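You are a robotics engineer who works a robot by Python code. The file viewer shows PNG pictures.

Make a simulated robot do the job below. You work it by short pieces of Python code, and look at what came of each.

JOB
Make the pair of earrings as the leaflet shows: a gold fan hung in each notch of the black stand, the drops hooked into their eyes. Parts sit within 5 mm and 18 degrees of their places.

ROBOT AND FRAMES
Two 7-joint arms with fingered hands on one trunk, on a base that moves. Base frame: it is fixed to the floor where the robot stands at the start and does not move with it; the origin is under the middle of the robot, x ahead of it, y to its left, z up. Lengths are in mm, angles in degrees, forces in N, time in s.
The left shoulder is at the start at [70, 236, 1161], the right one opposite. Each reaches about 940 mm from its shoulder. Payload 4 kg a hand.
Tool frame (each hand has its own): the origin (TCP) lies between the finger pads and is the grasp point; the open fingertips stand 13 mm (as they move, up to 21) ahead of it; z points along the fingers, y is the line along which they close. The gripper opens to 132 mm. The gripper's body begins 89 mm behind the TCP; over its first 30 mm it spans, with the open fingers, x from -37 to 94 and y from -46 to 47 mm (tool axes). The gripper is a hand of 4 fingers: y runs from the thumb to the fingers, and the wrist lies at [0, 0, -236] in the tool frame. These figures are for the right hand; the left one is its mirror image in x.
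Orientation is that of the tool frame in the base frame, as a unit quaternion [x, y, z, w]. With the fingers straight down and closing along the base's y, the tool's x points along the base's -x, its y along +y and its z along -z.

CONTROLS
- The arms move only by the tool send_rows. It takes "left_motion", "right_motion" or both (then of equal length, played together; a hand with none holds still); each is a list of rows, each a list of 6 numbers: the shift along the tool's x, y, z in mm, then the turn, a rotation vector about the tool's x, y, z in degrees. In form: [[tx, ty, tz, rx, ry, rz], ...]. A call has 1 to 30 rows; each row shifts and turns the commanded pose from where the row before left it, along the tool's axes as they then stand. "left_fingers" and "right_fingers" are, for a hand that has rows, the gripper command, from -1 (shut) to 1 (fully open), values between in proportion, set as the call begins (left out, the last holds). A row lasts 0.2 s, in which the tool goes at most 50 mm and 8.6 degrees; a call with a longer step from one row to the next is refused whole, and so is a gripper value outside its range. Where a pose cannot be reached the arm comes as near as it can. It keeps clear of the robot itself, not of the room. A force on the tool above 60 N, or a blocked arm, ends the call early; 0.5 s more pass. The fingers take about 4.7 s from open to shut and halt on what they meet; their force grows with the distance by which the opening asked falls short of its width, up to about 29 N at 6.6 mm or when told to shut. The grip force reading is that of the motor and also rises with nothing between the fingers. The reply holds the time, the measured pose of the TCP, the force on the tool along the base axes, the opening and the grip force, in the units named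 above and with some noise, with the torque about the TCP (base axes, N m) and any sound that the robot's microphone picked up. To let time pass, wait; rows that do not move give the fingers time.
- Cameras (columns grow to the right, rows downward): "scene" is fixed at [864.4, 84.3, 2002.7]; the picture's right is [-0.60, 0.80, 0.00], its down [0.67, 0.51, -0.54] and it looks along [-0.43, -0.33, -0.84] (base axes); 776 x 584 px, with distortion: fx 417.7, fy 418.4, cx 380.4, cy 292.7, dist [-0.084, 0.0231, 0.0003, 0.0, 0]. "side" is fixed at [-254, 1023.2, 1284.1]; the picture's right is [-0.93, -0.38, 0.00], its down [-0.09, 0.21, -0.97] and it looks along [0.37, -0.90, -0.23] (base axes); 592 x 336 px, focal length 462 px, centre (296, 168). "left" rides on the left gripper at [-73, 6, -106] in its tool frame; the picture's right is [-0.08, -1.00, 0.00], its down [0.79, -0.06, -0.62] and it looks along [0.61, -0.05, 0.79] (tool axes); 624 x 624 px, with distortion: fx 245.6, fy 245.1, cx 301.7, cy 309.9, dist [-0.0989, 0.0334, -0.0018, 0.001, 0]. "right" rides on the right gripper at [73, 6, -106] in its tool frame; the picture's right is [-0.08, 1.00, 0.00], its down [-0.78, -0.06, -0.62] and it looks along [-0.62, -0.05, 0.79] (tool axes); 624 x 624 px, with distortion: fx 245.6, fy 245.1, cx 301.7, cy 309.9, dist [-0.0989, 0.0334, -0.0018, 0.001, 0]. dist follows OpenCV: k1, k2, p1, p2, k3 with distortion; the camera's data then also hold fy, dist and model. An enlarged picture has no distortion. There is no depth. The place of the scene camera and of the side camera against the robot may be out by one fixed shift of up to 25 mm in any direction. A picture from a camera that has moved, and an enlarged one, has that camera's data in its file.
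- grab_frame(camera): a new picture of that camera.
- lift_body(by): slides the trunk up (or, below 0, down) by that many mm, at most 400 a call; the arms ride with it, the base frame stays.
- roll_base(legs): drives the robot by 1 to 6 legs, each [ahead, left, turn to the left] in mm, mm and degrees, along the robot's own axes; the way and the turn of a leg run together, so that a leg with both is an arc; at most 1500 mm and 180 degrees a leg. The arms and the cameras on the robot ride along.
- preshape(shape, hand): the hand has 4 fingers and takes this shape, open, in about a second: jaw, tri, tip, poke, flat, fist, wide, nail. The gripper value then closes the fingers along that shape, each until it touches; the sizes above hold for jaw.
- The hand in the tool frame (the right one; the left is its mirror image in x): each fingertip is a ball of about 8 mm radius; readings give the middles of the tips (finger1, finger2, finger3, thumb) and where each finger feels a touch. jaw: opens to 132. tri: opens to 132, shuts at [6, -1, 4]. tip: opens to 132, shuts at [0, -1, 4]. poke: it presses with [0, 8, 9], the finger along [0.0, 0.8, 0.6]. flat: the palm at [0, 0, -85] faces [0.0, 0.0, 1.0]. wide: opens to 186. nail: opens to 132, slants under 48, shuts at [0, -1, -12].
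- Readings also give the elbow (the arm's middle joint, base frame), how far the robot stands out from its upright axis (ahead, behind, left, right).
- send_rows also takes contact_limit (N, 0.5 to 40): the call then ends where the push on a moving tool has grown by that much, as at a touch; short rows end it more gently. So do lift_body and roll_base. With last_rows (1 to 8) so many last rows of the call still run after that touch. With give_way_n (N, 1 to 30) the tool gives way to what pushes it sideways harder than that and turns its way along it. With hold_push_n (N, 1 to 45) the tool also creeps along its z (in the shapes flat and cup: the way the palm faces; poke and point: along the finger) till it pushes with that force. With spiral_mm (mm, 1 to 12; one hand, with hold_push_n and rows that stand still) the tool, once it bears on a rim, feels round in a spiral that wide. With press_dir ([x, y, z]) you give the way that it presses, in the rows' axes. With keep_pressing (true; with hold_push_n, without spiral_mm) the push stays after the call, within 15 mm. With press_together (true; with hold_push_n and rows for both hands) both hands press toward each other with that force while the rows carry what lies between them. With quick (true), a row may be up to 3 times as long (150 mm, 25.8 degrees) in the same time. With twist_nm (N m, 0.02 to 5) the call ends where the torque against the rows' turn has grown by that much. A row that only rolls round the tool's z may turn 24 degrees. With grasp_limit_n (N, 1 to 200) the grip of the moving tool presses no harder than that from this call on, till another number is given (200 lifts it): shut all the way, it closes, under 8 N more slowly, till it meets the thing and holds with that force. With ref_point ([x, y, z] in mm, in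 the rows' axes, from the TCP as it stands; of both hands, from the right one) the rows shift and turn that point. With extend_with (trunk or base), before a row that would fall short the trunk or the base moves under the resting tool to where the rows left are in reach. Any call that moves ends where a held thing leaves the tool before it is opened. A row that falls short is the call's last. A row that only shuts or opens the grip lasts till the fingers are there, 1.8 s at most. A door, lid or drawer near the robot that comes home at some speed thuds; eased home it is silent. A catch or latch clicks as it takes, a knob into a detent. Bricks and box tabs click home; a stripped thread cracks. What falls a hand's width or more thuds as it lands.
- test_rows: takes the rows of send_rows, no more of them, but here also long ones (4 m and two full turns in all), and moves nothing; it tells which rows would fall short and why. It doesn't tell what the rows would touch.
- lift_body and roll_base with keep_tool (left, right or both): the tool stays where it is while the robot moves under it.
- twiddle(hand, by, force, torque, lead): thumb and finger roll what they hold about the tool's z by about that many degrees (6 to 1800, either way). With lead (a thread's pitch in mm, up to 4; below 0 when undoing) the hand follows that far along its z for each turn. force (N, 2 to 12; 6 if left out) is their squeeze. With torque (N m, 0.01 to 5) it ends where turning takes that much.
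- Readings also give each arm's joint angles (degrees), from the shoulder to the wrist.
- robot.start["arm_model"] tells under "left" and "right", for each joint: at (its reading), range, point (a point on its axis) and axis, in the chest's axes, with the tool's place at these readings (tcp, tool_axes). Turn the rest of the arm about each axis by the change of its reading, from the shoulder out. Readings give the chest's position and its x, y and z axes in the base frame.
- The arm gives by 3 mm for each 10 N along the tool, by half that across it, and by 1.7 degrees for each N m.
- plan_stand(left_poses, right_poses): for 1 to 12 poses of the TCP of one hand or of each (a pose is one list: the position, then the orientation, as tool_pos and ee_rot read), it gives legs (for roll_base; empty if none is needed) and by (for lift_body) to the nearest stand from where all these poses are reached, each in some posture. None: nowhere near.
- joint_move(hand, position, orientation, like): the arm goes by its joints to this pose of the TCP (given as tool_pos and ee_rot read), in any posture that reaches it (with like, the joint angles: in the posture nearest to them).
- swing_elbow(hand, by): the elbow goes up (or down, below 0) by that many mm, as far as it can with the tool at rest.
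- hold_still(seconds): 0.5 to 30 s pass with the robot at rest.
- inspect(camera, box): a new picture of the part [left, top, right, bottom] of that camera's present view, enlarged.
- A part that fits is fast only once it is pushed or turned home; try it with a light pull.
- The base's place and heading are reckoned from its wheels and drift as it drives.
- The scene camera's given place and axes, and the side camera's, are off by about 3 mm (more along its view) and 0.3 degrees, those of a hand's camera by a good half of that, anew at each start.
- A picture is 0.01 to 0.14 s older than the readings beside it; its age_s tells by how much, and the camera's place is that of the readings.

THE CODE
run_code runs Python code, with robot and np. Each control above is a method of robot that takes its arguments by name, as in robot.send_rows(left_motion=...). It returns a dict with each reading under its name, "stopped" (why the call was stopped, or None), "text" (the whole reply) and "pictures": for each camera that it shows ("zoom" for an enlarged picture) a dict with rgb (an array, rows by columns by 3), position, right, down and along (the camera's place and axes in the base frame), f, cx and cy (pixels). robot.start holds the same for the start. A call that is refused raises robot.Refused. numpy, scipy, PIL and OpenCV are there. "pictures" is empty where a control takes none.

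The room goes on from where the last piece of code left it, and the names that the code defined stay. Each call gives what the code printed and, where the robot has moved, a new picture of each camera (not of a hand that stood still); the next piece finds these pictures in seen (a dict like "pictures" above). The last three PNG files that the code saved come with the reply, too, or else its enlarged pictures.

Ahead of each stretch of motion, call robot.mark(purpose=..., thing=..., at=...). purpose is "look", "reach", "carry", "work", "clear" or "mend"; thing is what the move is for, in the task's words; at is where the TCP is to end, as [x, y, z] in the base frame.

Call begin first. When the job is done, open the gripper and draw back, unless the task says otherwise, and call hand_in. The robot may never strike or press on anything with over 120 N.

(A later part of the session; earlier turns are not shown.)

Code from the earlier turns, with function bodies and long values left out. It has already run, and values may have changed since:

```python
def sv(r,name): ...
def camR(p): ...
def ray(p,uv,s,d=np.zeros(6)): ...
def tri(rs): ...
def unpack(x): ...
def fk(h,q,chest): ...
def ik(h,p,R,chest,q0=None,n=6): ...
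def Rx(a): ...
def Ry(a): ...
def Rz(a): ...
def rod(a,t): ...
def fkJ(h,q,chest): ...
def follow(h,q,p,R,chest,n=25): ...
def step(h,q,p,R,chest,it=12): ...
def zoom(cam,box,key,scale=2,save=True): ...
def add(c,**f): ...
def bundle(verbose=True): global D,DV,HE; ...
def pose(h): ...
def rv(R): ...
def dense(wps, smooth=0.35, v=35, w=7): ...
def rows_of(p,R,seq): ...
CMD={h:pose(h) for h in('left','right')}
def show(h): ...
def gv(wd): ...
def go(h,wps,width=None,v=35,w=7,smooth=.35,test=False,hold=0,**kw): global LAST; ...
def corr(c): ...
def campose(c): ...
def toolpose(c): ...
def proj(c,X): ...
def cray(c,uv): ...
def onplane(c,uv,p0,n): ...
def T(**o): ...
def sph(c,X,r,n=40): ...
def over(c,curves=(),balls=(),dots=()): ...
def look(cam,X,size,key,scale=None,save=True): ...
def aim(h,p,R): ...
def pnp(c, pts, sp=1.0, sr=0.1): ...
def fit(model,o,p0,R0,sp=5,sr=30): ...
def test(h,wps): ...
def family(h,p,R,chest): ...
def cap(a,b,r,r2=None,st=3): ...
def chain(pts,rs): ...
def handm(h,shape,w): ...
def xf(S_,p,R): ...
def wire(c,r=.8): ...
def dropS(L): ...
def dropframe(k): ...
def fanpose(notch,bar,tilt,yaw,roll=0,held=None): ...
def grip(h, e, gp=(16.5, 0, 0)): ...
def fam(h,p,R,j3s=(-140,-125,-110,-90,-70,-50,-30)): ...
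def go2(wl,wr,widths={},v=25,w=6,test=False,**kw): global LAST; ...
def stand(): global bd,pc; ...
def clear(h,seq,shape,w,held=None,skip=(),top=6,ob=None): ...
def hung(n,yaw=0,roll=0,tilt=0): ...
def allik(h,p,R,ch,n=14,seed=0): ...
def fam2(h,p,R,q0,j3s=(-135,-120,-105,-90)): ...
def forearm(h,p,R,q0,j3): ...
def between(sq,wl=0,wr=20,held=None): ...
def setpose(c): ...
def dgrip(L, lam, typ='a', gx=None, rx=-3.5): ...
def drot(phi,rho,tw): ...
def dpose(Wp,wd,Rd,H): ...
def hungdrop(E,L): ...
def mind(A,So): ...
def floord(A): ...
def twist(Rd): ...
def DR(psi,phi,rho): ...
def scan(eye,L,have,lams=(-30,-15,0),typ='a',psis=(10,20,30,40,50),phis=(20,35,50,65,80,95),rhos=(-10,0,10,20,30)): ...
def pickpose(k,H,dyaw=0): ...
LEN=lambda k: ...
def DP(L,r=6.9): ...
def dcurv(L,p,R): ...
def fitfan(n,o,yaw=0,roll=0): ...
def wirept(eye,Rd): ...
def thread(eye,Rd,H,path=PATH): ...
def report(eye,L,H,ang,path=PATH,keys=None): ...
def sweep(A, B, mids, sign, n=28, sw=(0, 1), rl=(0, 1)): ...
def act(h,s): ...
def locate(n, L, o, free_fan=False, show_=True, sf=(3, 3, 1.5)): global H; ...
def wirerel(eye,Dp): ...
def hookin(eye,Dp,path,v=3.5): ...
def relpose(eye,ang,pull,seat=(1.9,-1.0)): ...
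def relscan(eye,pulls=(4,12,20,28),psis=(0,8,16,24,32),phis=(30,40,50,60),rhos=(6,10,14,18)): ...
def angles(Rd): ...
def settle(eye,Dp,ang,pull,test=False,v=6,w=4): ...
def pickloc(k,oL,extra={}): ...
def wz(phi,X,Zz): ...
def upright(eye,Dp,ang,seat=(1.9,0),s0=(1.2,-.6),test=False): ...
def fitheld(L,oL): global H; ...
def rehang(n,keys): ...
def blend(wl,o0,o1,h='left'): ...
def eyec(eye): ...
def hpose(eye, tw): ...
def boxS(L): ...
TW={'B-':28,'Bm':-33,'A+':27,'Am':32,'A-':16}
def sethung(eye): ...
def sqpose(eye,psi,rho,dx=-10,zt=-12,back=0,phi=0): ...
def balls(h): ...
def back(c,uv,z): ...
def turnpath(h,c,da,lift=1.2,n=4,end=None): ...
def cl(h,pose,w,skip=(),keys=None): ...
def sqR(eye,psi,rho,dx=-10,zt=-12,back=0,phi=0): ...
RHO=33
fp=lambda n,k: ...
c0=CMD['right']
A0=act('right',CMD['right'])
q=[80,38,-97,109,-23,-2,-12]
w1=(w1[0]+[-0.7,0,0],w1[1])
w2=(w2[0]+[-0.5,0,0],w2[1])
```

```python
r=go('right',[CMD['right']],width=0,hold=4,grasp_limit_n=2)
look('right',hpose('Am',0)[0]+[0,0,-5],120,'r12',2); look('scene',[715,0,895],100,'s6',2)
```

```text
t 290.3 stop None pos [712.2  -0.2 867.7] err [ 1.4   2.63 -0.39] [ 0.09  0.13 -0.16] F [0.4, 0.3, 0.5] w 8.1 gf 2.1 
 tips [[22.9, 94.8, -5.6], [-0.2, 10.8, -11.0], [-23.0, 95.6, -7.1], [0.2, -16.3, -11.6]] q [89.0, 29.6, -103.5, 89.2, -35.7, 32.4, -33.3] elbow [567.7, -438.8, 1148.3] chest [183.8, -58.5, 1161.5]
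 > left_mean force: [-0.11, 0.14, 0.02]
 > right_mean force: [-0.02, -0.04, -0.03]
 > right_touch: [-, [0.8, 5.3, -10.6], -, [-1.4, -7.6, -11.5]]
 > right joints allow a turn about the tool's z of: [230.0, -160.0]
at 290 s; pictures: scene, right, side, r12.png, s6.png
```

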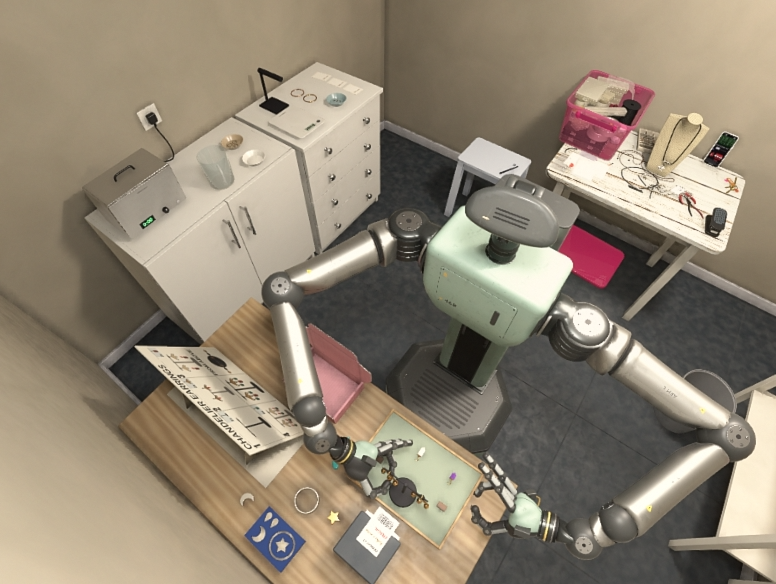

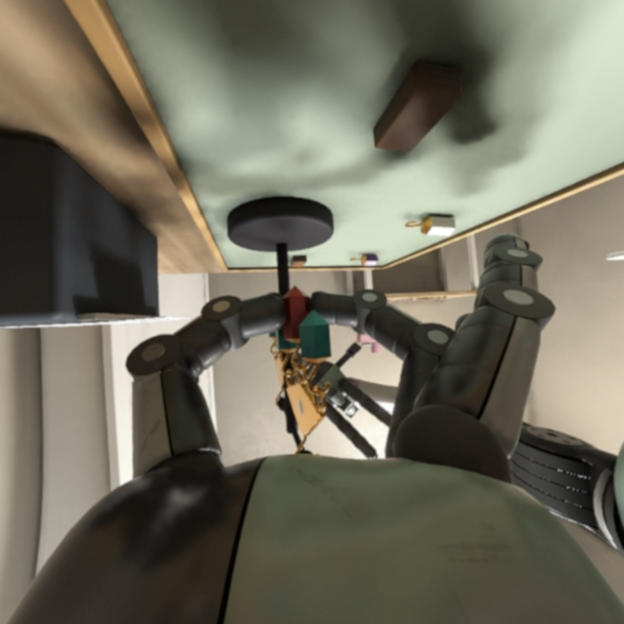

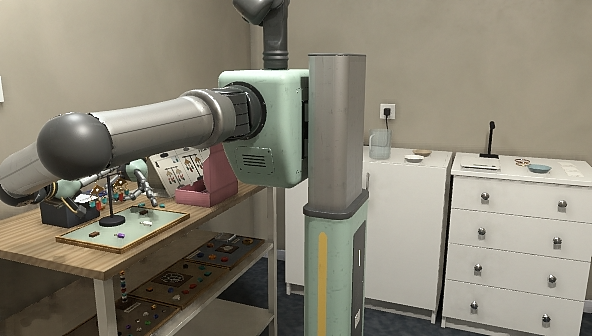

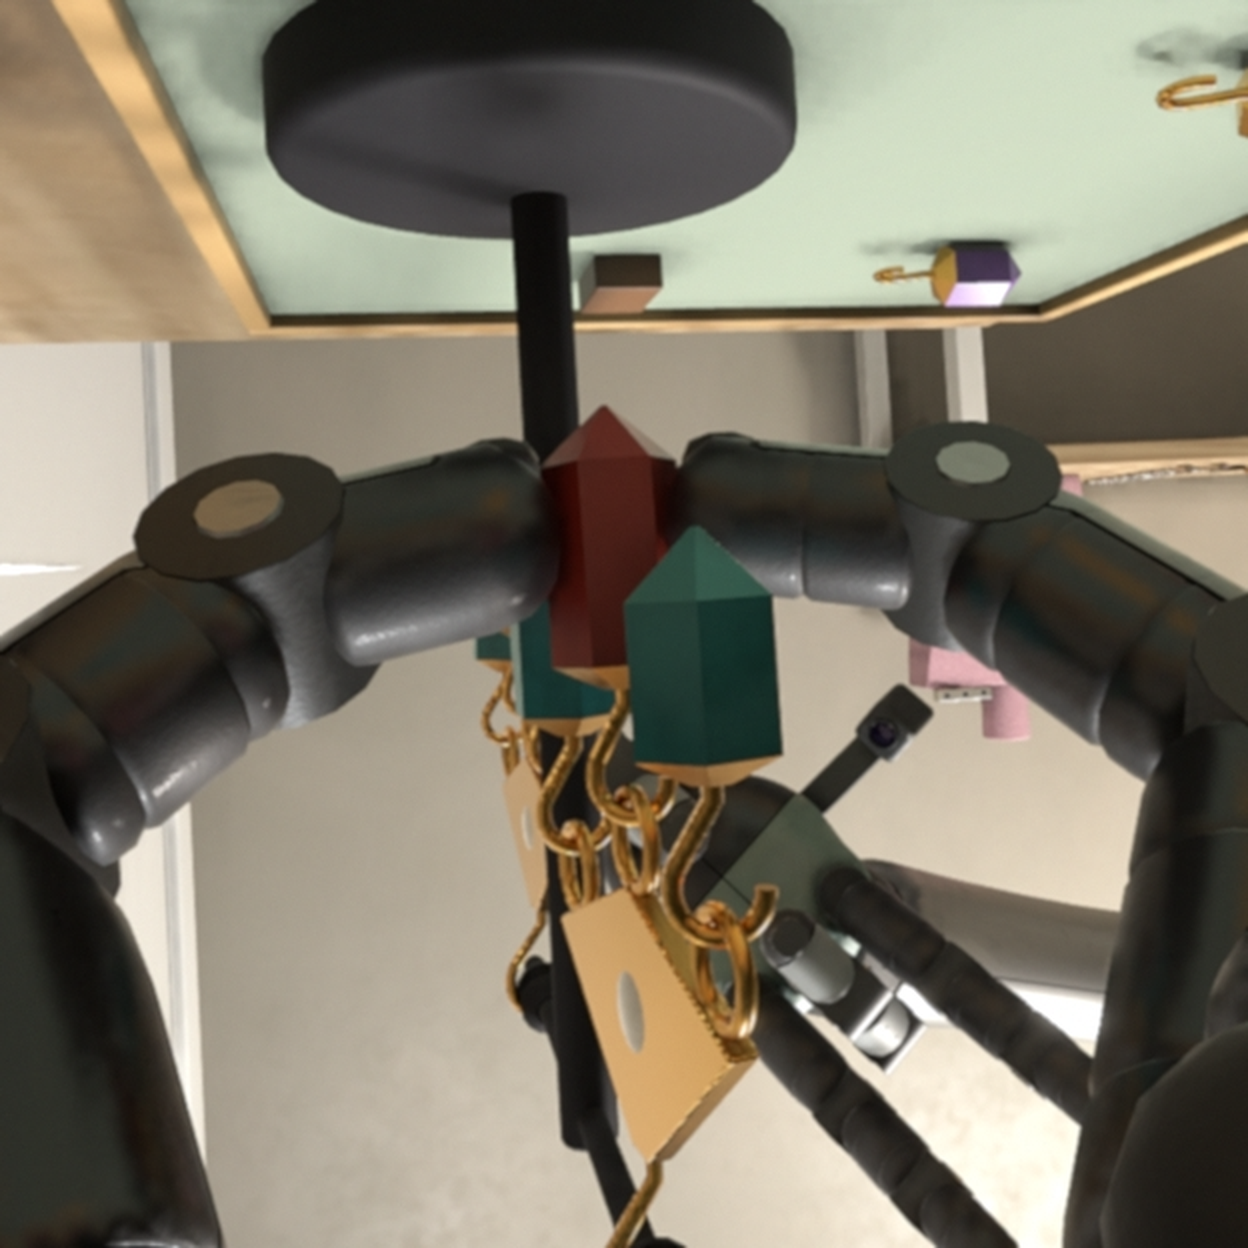

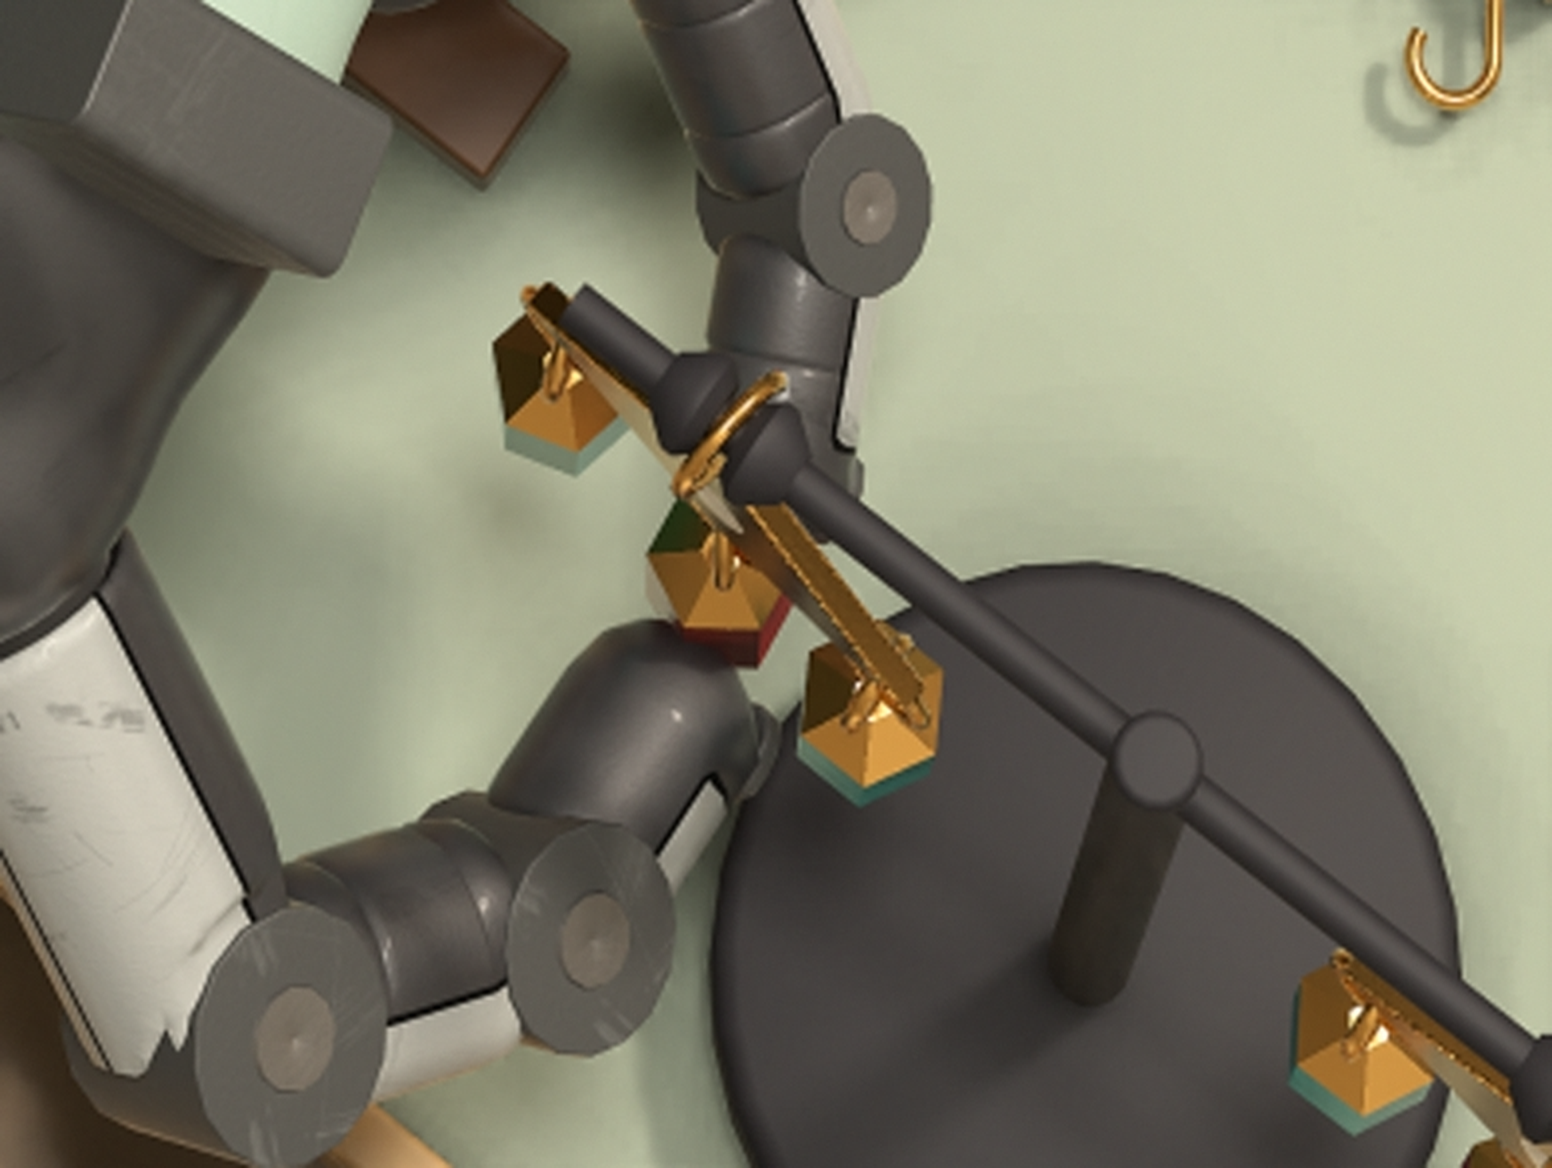

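```python
p0,R0=act('right',CMD['right']); cax=p0+R0@np.array([-0.3,-1.4,-10.5])
tp=turnpath('right',cax,-38,lift=1.5)
clear('right',tp,'nail',10,skip=('hungAm',)); print(forearm('right',*tp[-1],q,-96))
robot.mark(purpose='work',thing='red drop on the right fan',at=[float(x) for x in tp[-1][0]])
r=go('right',[aim('right',*w) for w in tp],v=6,w=4)
c0=CMD['right']
robot.mark(purpose='clear',thing='red drop on the right fan',at=[float(x) for x in c0[0]+[0,0,-1.0]])
r=go('right',[(c0[0]+[0,0,-1.0],c0[1])],width=28,v=2,hold=2)
look('scene',[715,0,895],100,'s6',2)
```

```text
4 [('thumb-hungA-', 3.0, 3), ('thumb-hungA+', 5.0, 0), ('fing-hungA+', 5.9, 3), ('fing-hungA-', 7.0, 0), ('splay-W', 19.4, 3), ('thumb-hungA', 20.4, 3)]
([81, 38, -96, 112, -31, -12, -4], {'pink': 40, 'leaf': 171})
t 292.9 stop None pos [717.2   2.6 869.4] err [ 1.23  4.88 -0.19] [-0.09  0.09  0.2 ] F [0.3, -0.2, 0.8] w 8.1 gf 2.1 
 tips [[22.9, 94.8, -5.6], [-0.2, 10.8, -11.0], [-23.0, 95.6, -7.1], [0.2, -16.3, -11.6]] q [83.3, 38.6, -98.5, 113.3, -29.2, -11.8, -3.1] elbow [538.0, -489.2, 1122.7] chest [183.5, -58.5, 1161.1]
 > right_touch: [-, [0.9, 4.8, -11.2], -, [-1.0, -7.6, -10.7]]
 > right joints allow a turn about the tool's z of: [190.0, -190.0]
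t 295.1 stop None pos [717.4   1.5 868.3] err [ 1.43  3.78 -0.29] [-0.03  0.    0.17] F [-0.5, 0.0, -0.8] w 27.8 gf 0.0 
 tips [[23.0, 103.1, -12.9], [0.4, 21.2, -11.0], [-22.9, 100.5, -10.4], [-0.3, -24.2, -12.2]] q [83.1, 38.7, -98.6, 113.3, -29.0, -11.8, -3.4] elbow [533.6, -489.7, 1120.8] chest [183.5, -58.6, 1161.1]
 > left_mean force: [0.02, 0.19, -0.04]
 > right_mean force: [-0.09, 0.15, -0.26]
 > right joints allow a turn about the tool's z of: [190.0, -190.0]
at 295 s; pictures: scene, right, side, s6.png
```

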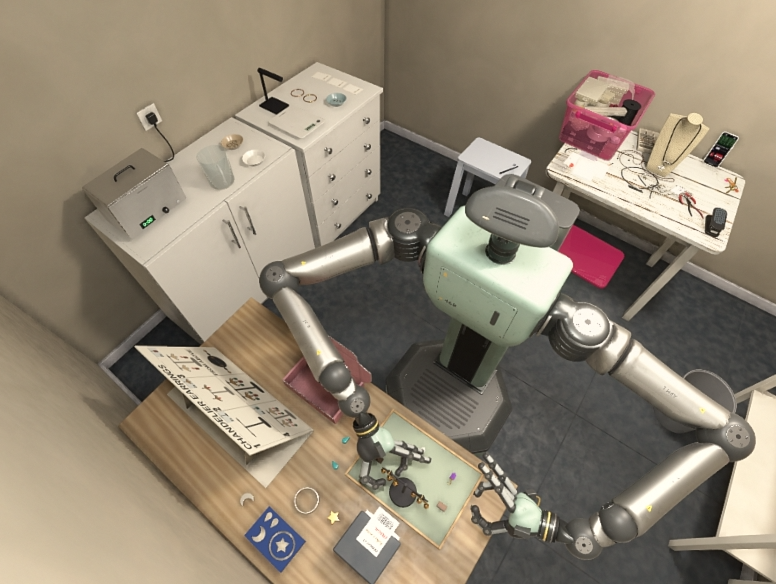

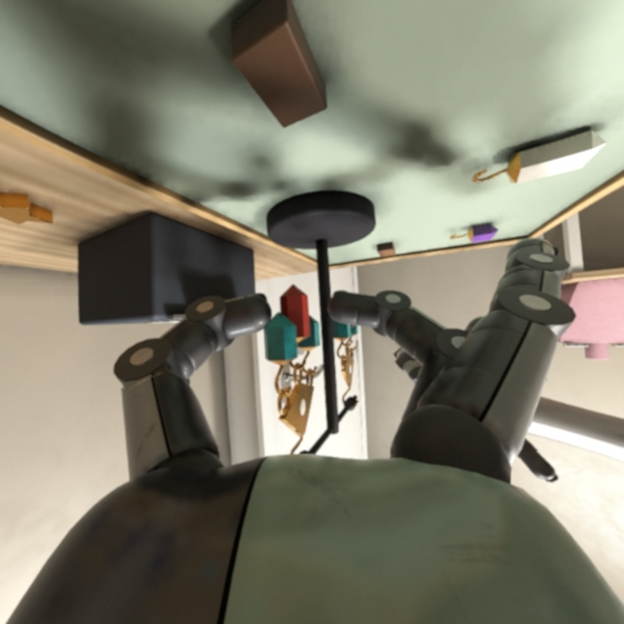

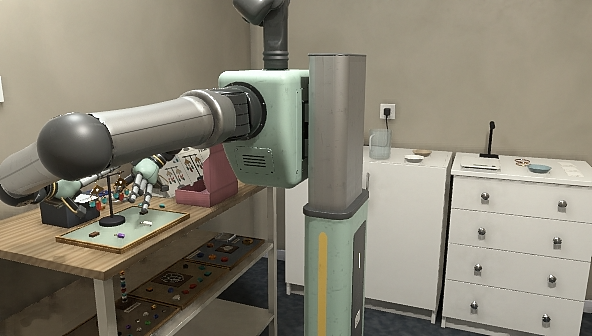

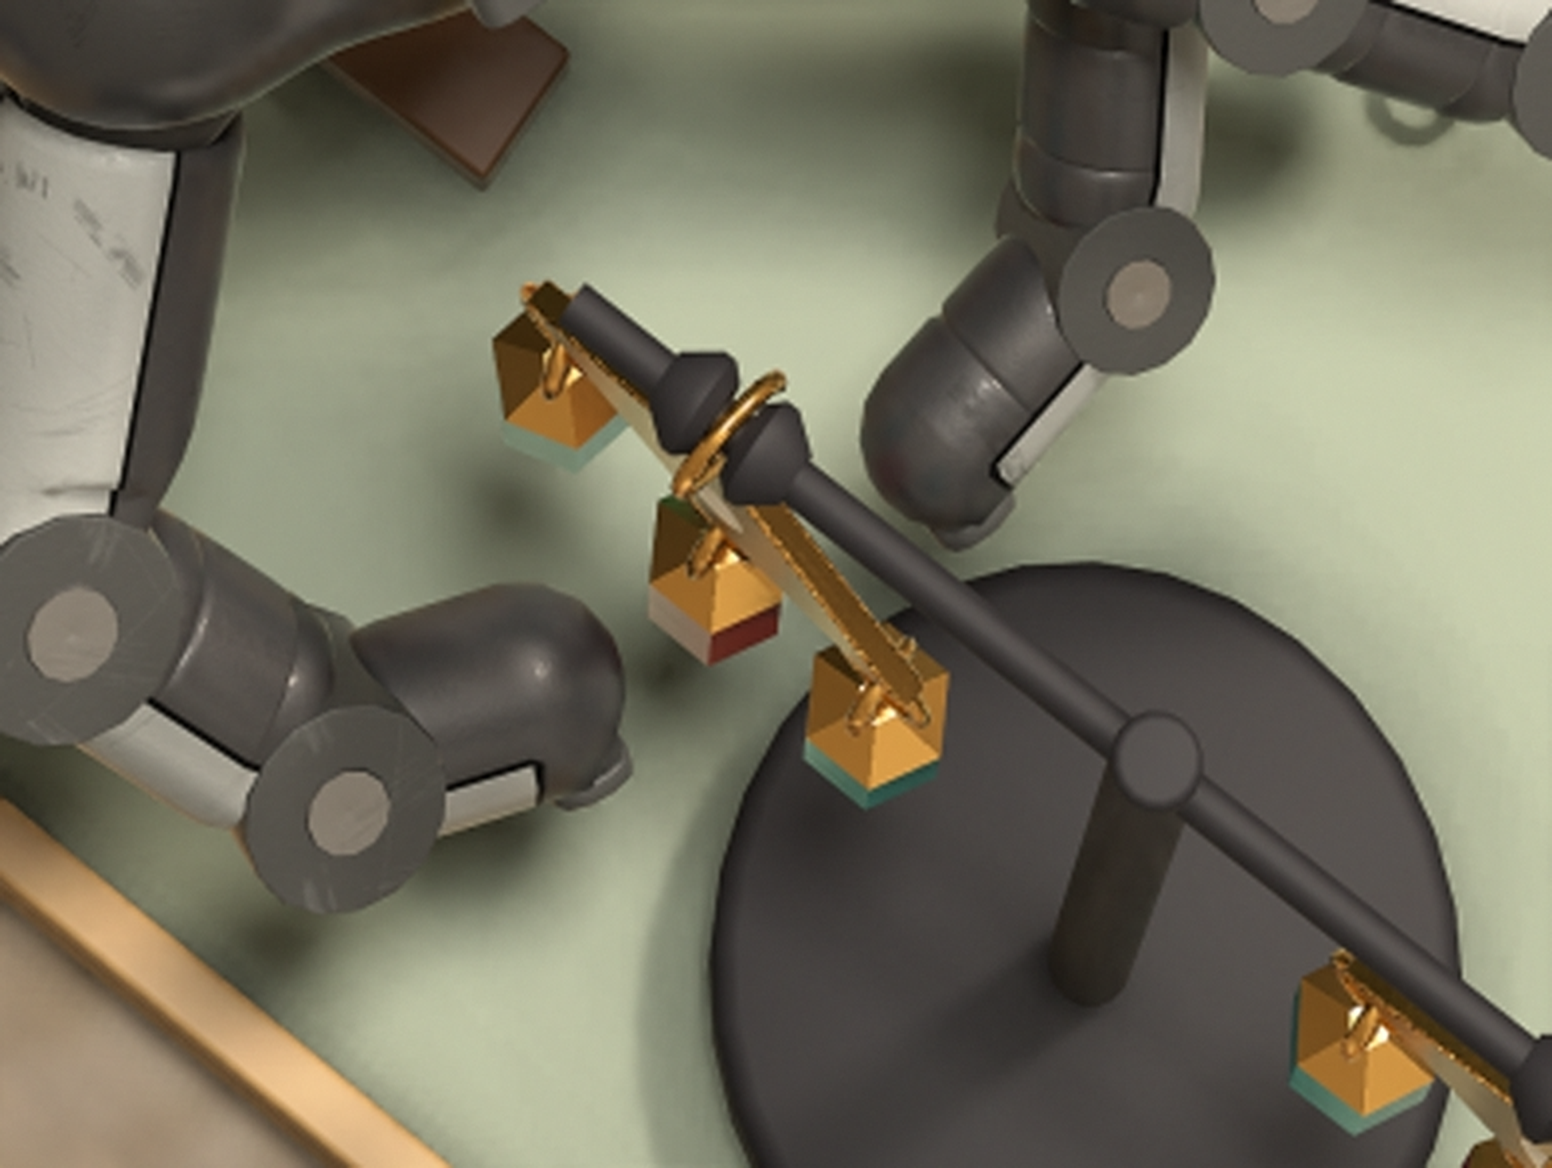

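```python
TW['Am']=-1; TW['A-']=19; sethung('Am'); sethung('A-')
A0=act('right',CMD['right'])
w1=sqR('Am',-9,39,back=9,dx=-13); w1=(w1[0]+[-1.2,0,0],w1[1]); w2=sqR('A-',6,38,dx=-11.5); w2=(w2[0]+[0.2,-0.4,0],w2[1])
clear('right',dense([A0,w1,w2],v=2,w=2),'nail',27.8); print(cl('right',w2,10,skip=('hungA-',))[:3])
robot.mark(purpose='reach',thing='outer teal drop on the right fan',at=[float(x) for x in w2[0]])
r=go('right',[aim('right',*w1),aim('right',*w2)],v=6,w=4.5)
look('right',hpose('A-',0)[0]+[0,0,-5],120,'r12',2); look('scene',[715,-12,895],100,'s6',2)
```

```text
16 [('thumb-hungAm', 4.4, 0), ('thumb-hungA-', 5.6, 15), ('fing-hungA-', 6.7, 11), ('fing-hungAm', 7.9, 0), ('fing-hungA+', 12.1, 0), ('thumb-hungA+', 16.5, 0)]
[(4.0, 'thumb-hungAm'), (10.2, 'fing-hungAm'), (15.5, 'thumb-hungA')]
t 297.2 stop None pos [712.3 -17.6 881.6] err [ 3.29  3.95 -0.32] [-0.03  0.22  0.06] F [-0.3, 0.5, 0.0] w 27.8 gf 0.1 
 tips [[23.0, 103.1, -12.9], [0.4, 21.2, -11.0], [-22.9, 100.5, -10.4], [-0.3, -24.2, -12.2]] q [87.2, 37.5, -100.2, 98.2, -33.3, 24.5, -26.6] elbow [545.1, -481.2, 1140.6] chest [183.6, -58.5, 1161.0]
 > right joints allow a turn about the tool's z of: [220.0, -170.0]
at 297 s; pictures: scene, right, side, r12.png, s6.png
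```

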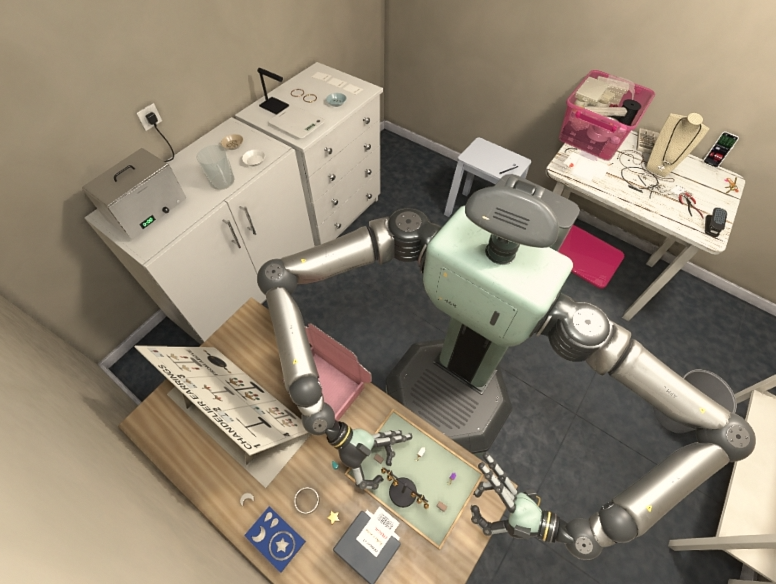

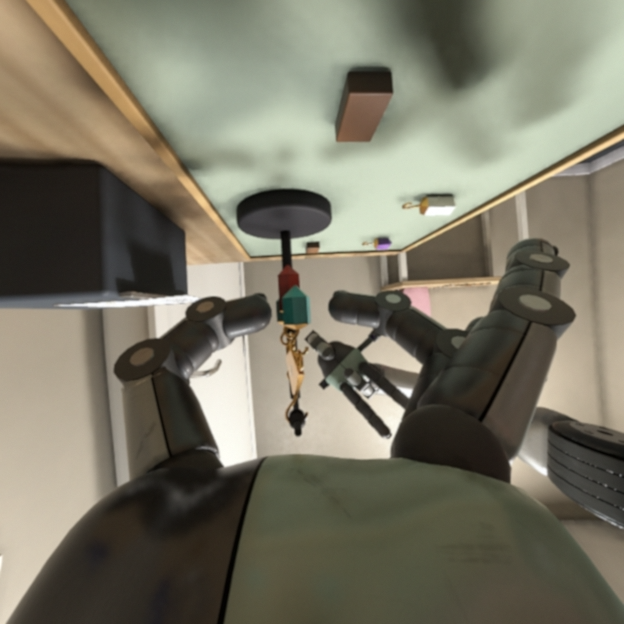

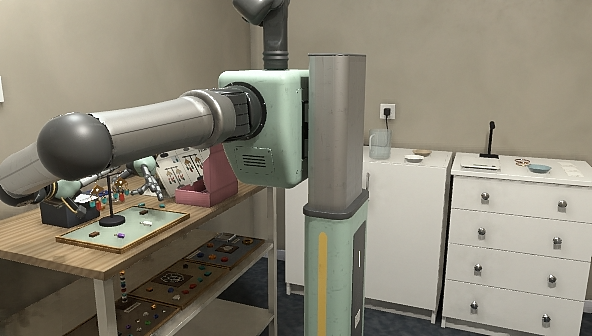

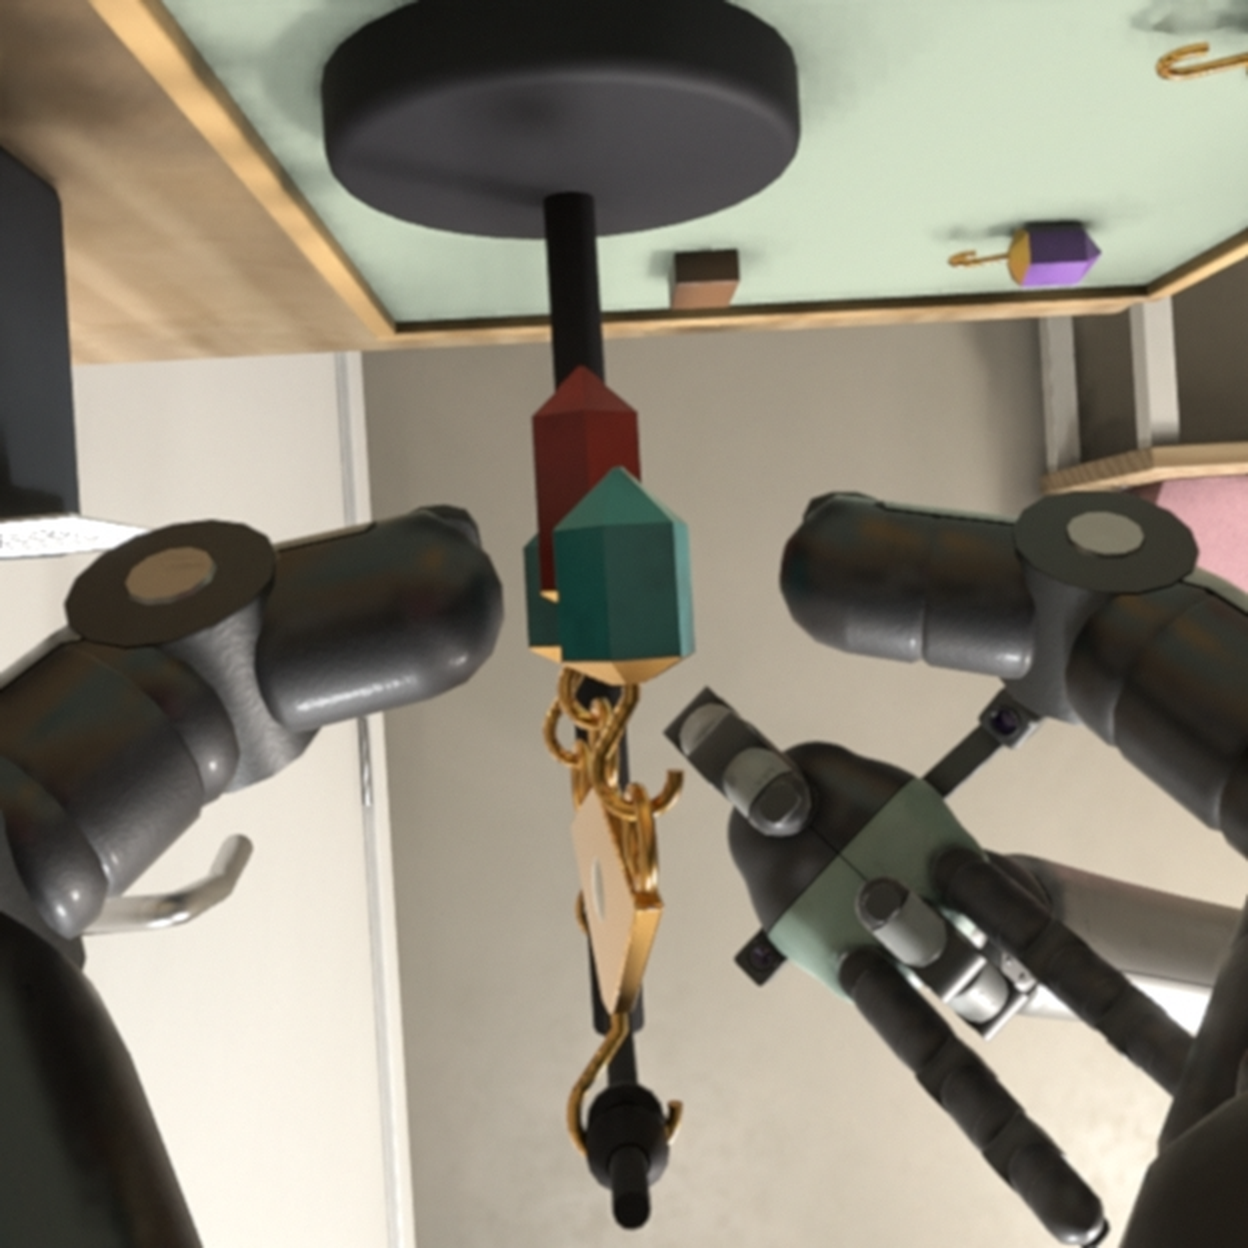

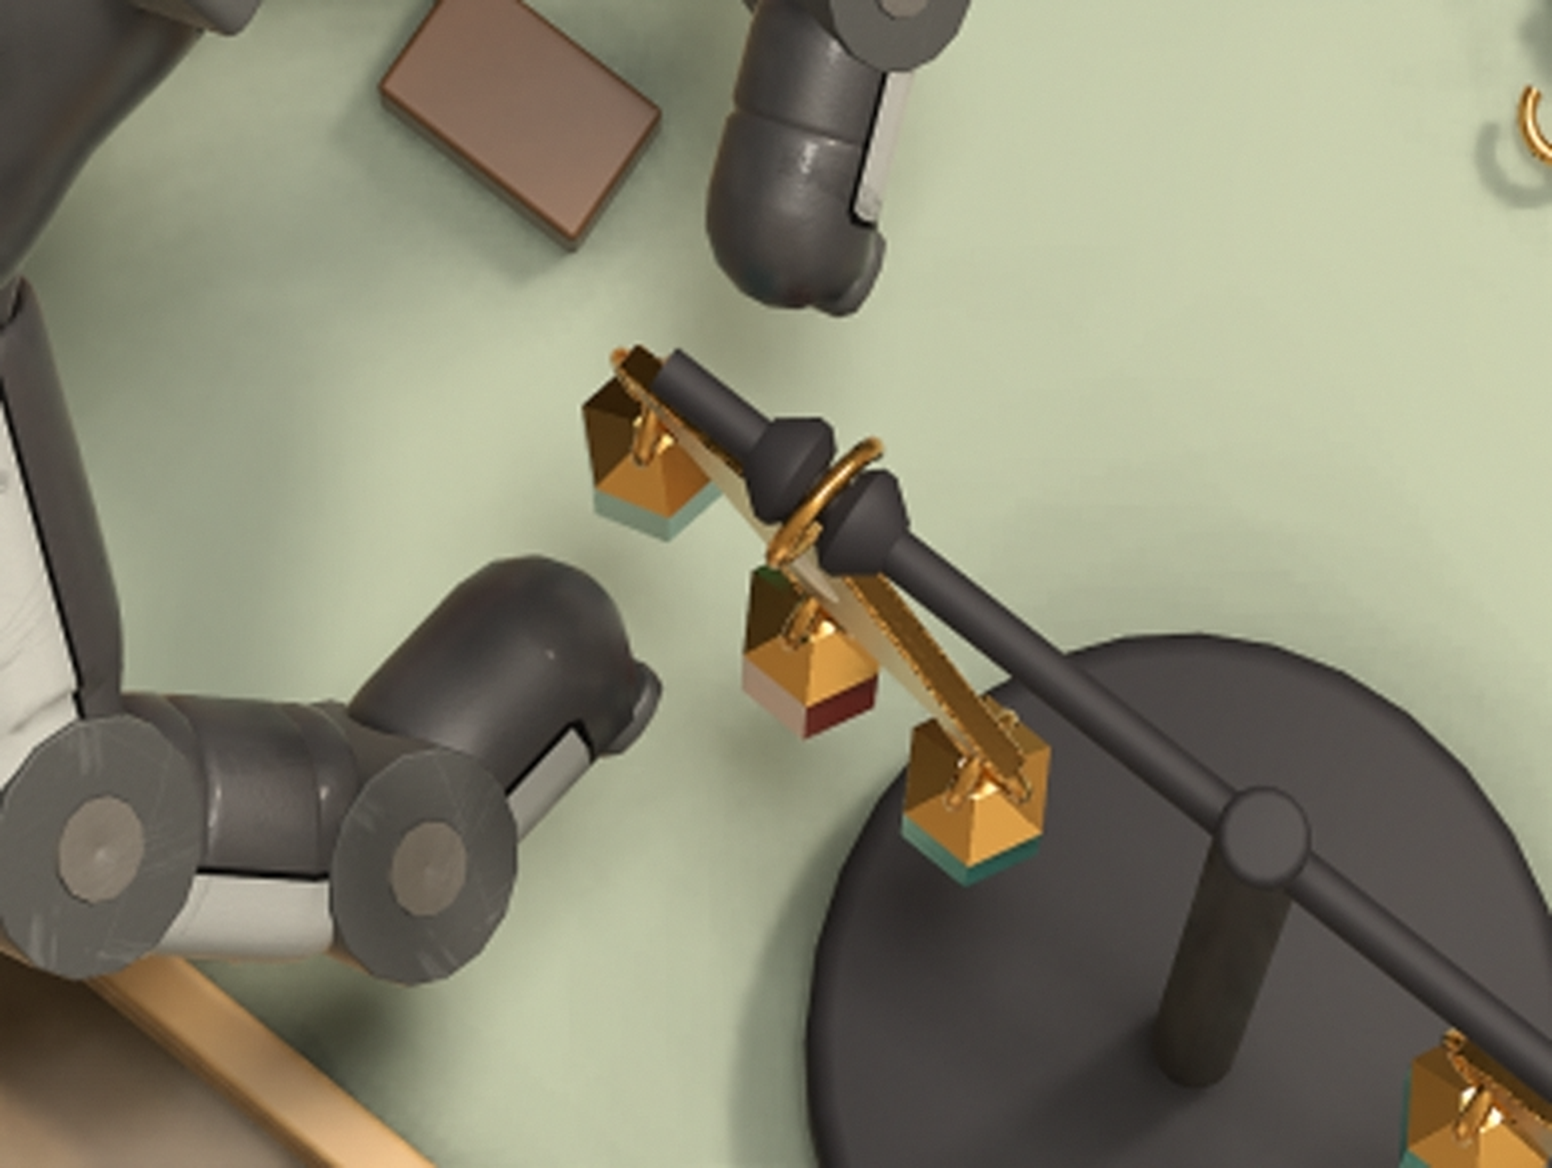

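```python
r=go('right',[CMD['right']],width=0,hold=4,grasp_limit_n=2)
look('scene',[715,-12,895],100,'s6',2)
```

```text
t 299.3 stop None pos [712.7 -17.4 881.8] err [ 3.69  4.15 -0.12] [-0.03  0.22  0.06] F [-0.1, -0.6, 0.8] w 7.9 gf 1.9 
 tips [[22.5, 94.6, -5.6], [-0.7, 11.3, -12.0], [-23.1, 93.6, -4.9], [-0.2, -15.6, -11.5]] q [87.2, 37.5, -100.2, 98.2, -33.3, 24.4, -26.6] elbow [545.0, -481.3, 1140.1] chest [183.6, -58.7, 1161.1]
 > left_mean force: [0.09, 0.19, 0.11]
 > right_mean force: [0.05, -0.06, -0.02]
 > right_touch: [-, [0.1, 3.7, -12.6], -, [-1.2, -8.3, -11.2]]
 > right joints allow a turn about the tool's z of: [220.0, -170.0]
at 299 s; pictures: scene, right, side, s6.png
```

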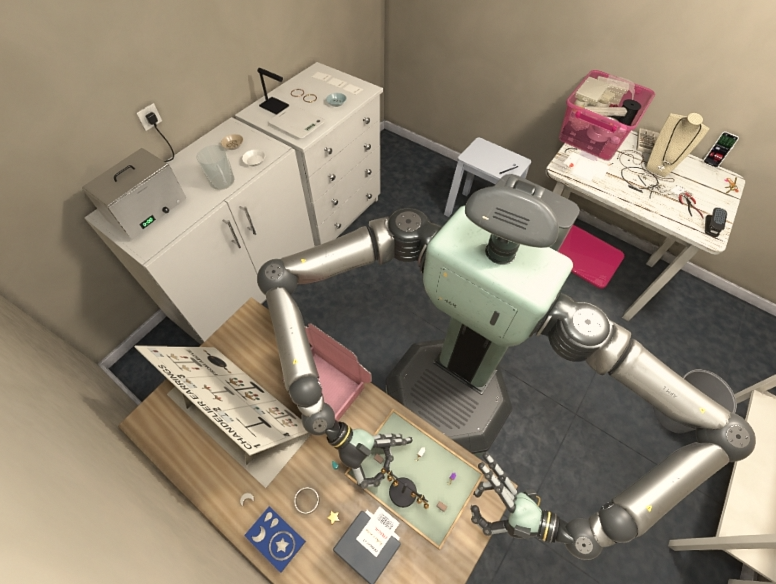

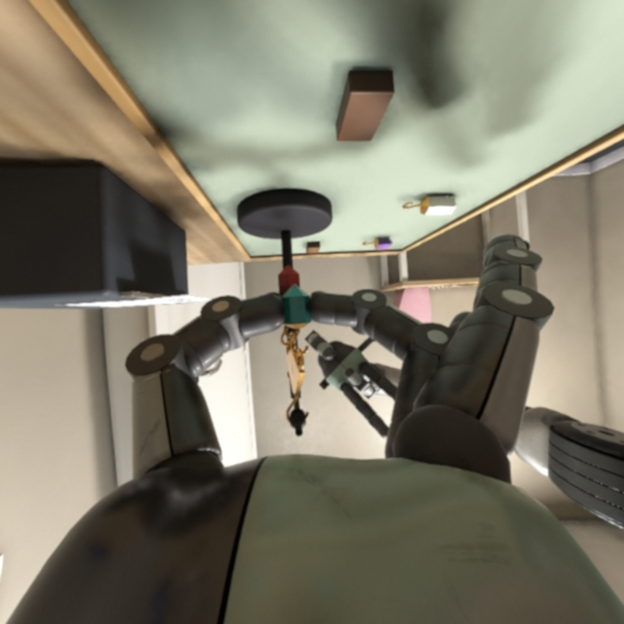

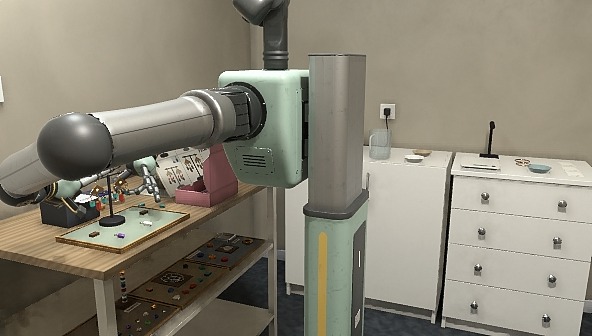

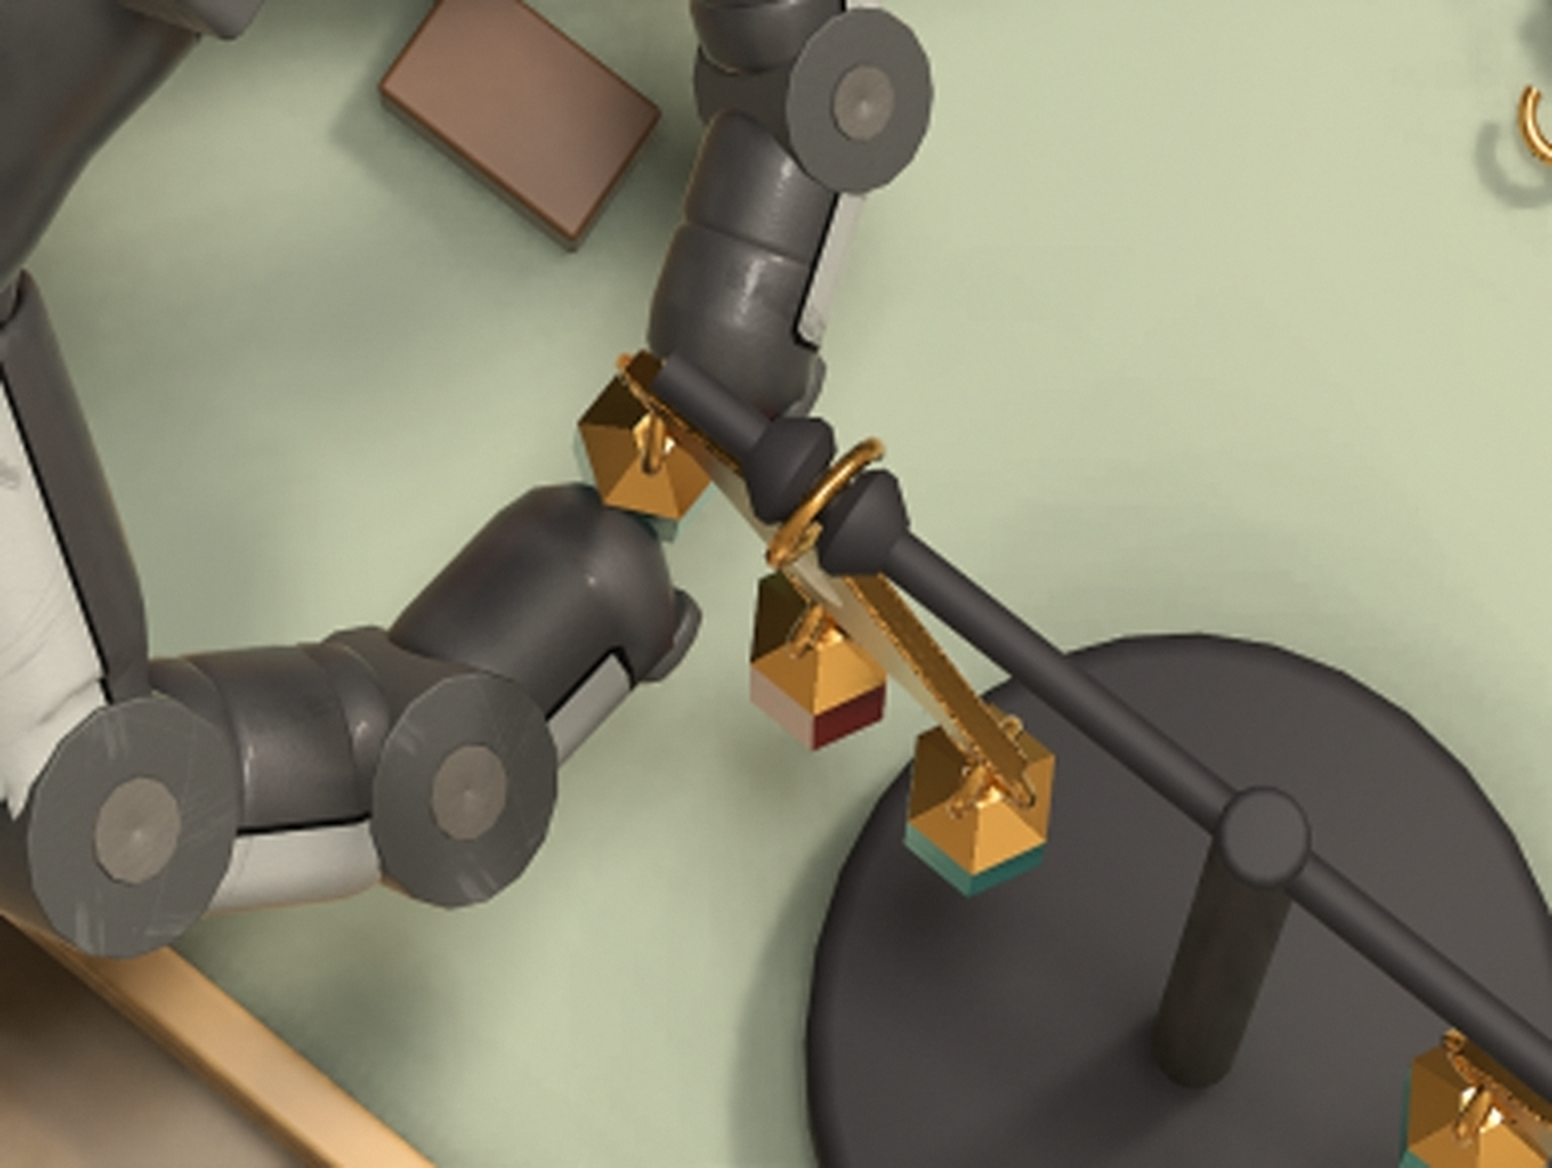

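```python
p0,R0=act('right',CMD['right']); cax=p0+R0@np.array([-0.5,-2.2,-11.9])
tp=turnpath('right',cax,-29,lift=1.6)
clear('right',tp,'nail',10,skip=('hungA-',)); f=forearm('right',*tp[-1],q,-96); print(f); assert f[1]['pink']>20
robot.mark(purpose='work',thing='outer teal drop on the right fan',at=[float(x) for x in tp[-1][0]])
r=go('right',[aim('right',*w) for w in tp],v=6,w=4)
c0=CMD['right']
robot.mark(purpose='clear',thing='outer teal drop on the right fan',at=[float(x) for x in c0[0]+[0,0,-1.0]])
r=go('right',[(c0[0]+[0.5,0,-1.0],c0[1])],width=30,v=2,hold=2)
look('scene',[715,-12,895],100,'s6',2)
```

```text
4 [('fing-hungAm', 3.9, 3), ('thumb-hungAm', 5.5, 0), ('thumb-hungA', 14.7, 3), ('fing-hungA', 16.0, 3), ('fing-hungA+', 21.8, 3), ('thumb-hungA+', 24.6, 0)]
([81, 43, -96, 115, -29, -11, -5], {'pink': 40, 'leaf': 168})
t 301.4 stop None pos [716.4 -16.7 883.7] err [2.74 4.43 0.18] [-0.13  0.09 -0.27] F [0.5, -0.2, -0.5] w 7.9 gf 1.3 
 tips [[22.5, 94.6, -5.6], [-0.7, 11.3, -12.0], [-23.1, 93.6, -4.9], [-0.2, -15.6, -11.5]] q [82.8, 43.0, -97.1, 116.0, -28.5, -10.6, -4.4] elbow [520.3, -508.1, 1125.5] chest [183.4, -58.7, 1161.4]
 > right_touch: [-, [0.9, 4.1, -12.0], -, [-0.7, -8.2, -11.1]]
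 > right joints allow a turn about the tool's z of: [190.0, -180.0]
t 303.6 stop None pos [715.  -17.7 883.3] err [0.84 3.43 0.78] [-0.13  0.09 -0.27] F [1.1, 0.3, -0.2] w 28.4 gf 0.0 
 tips [[22.8, 102.0, -12.0], [0.5, 22.6, -10.0], [-22.8, 101.0, -11.5], [0.6, -23.8, -12.0]] q [82.8, 43.1, -97.1, 115.8, -28.4, -10.4, -4.6] elbow [525.4, -509.4, 1120.1] chest [183.4, -58.7, 1161.4]
 > left_mean force: [-0.17, 0.2, -0.08]
 > right_mean force: [-0.39, -0.16, 0.06]
 > right joints allow a turn about the tool's z of: [190.0, -180.0]
at 304 s; pictures: scene, right, side, s6.png
```

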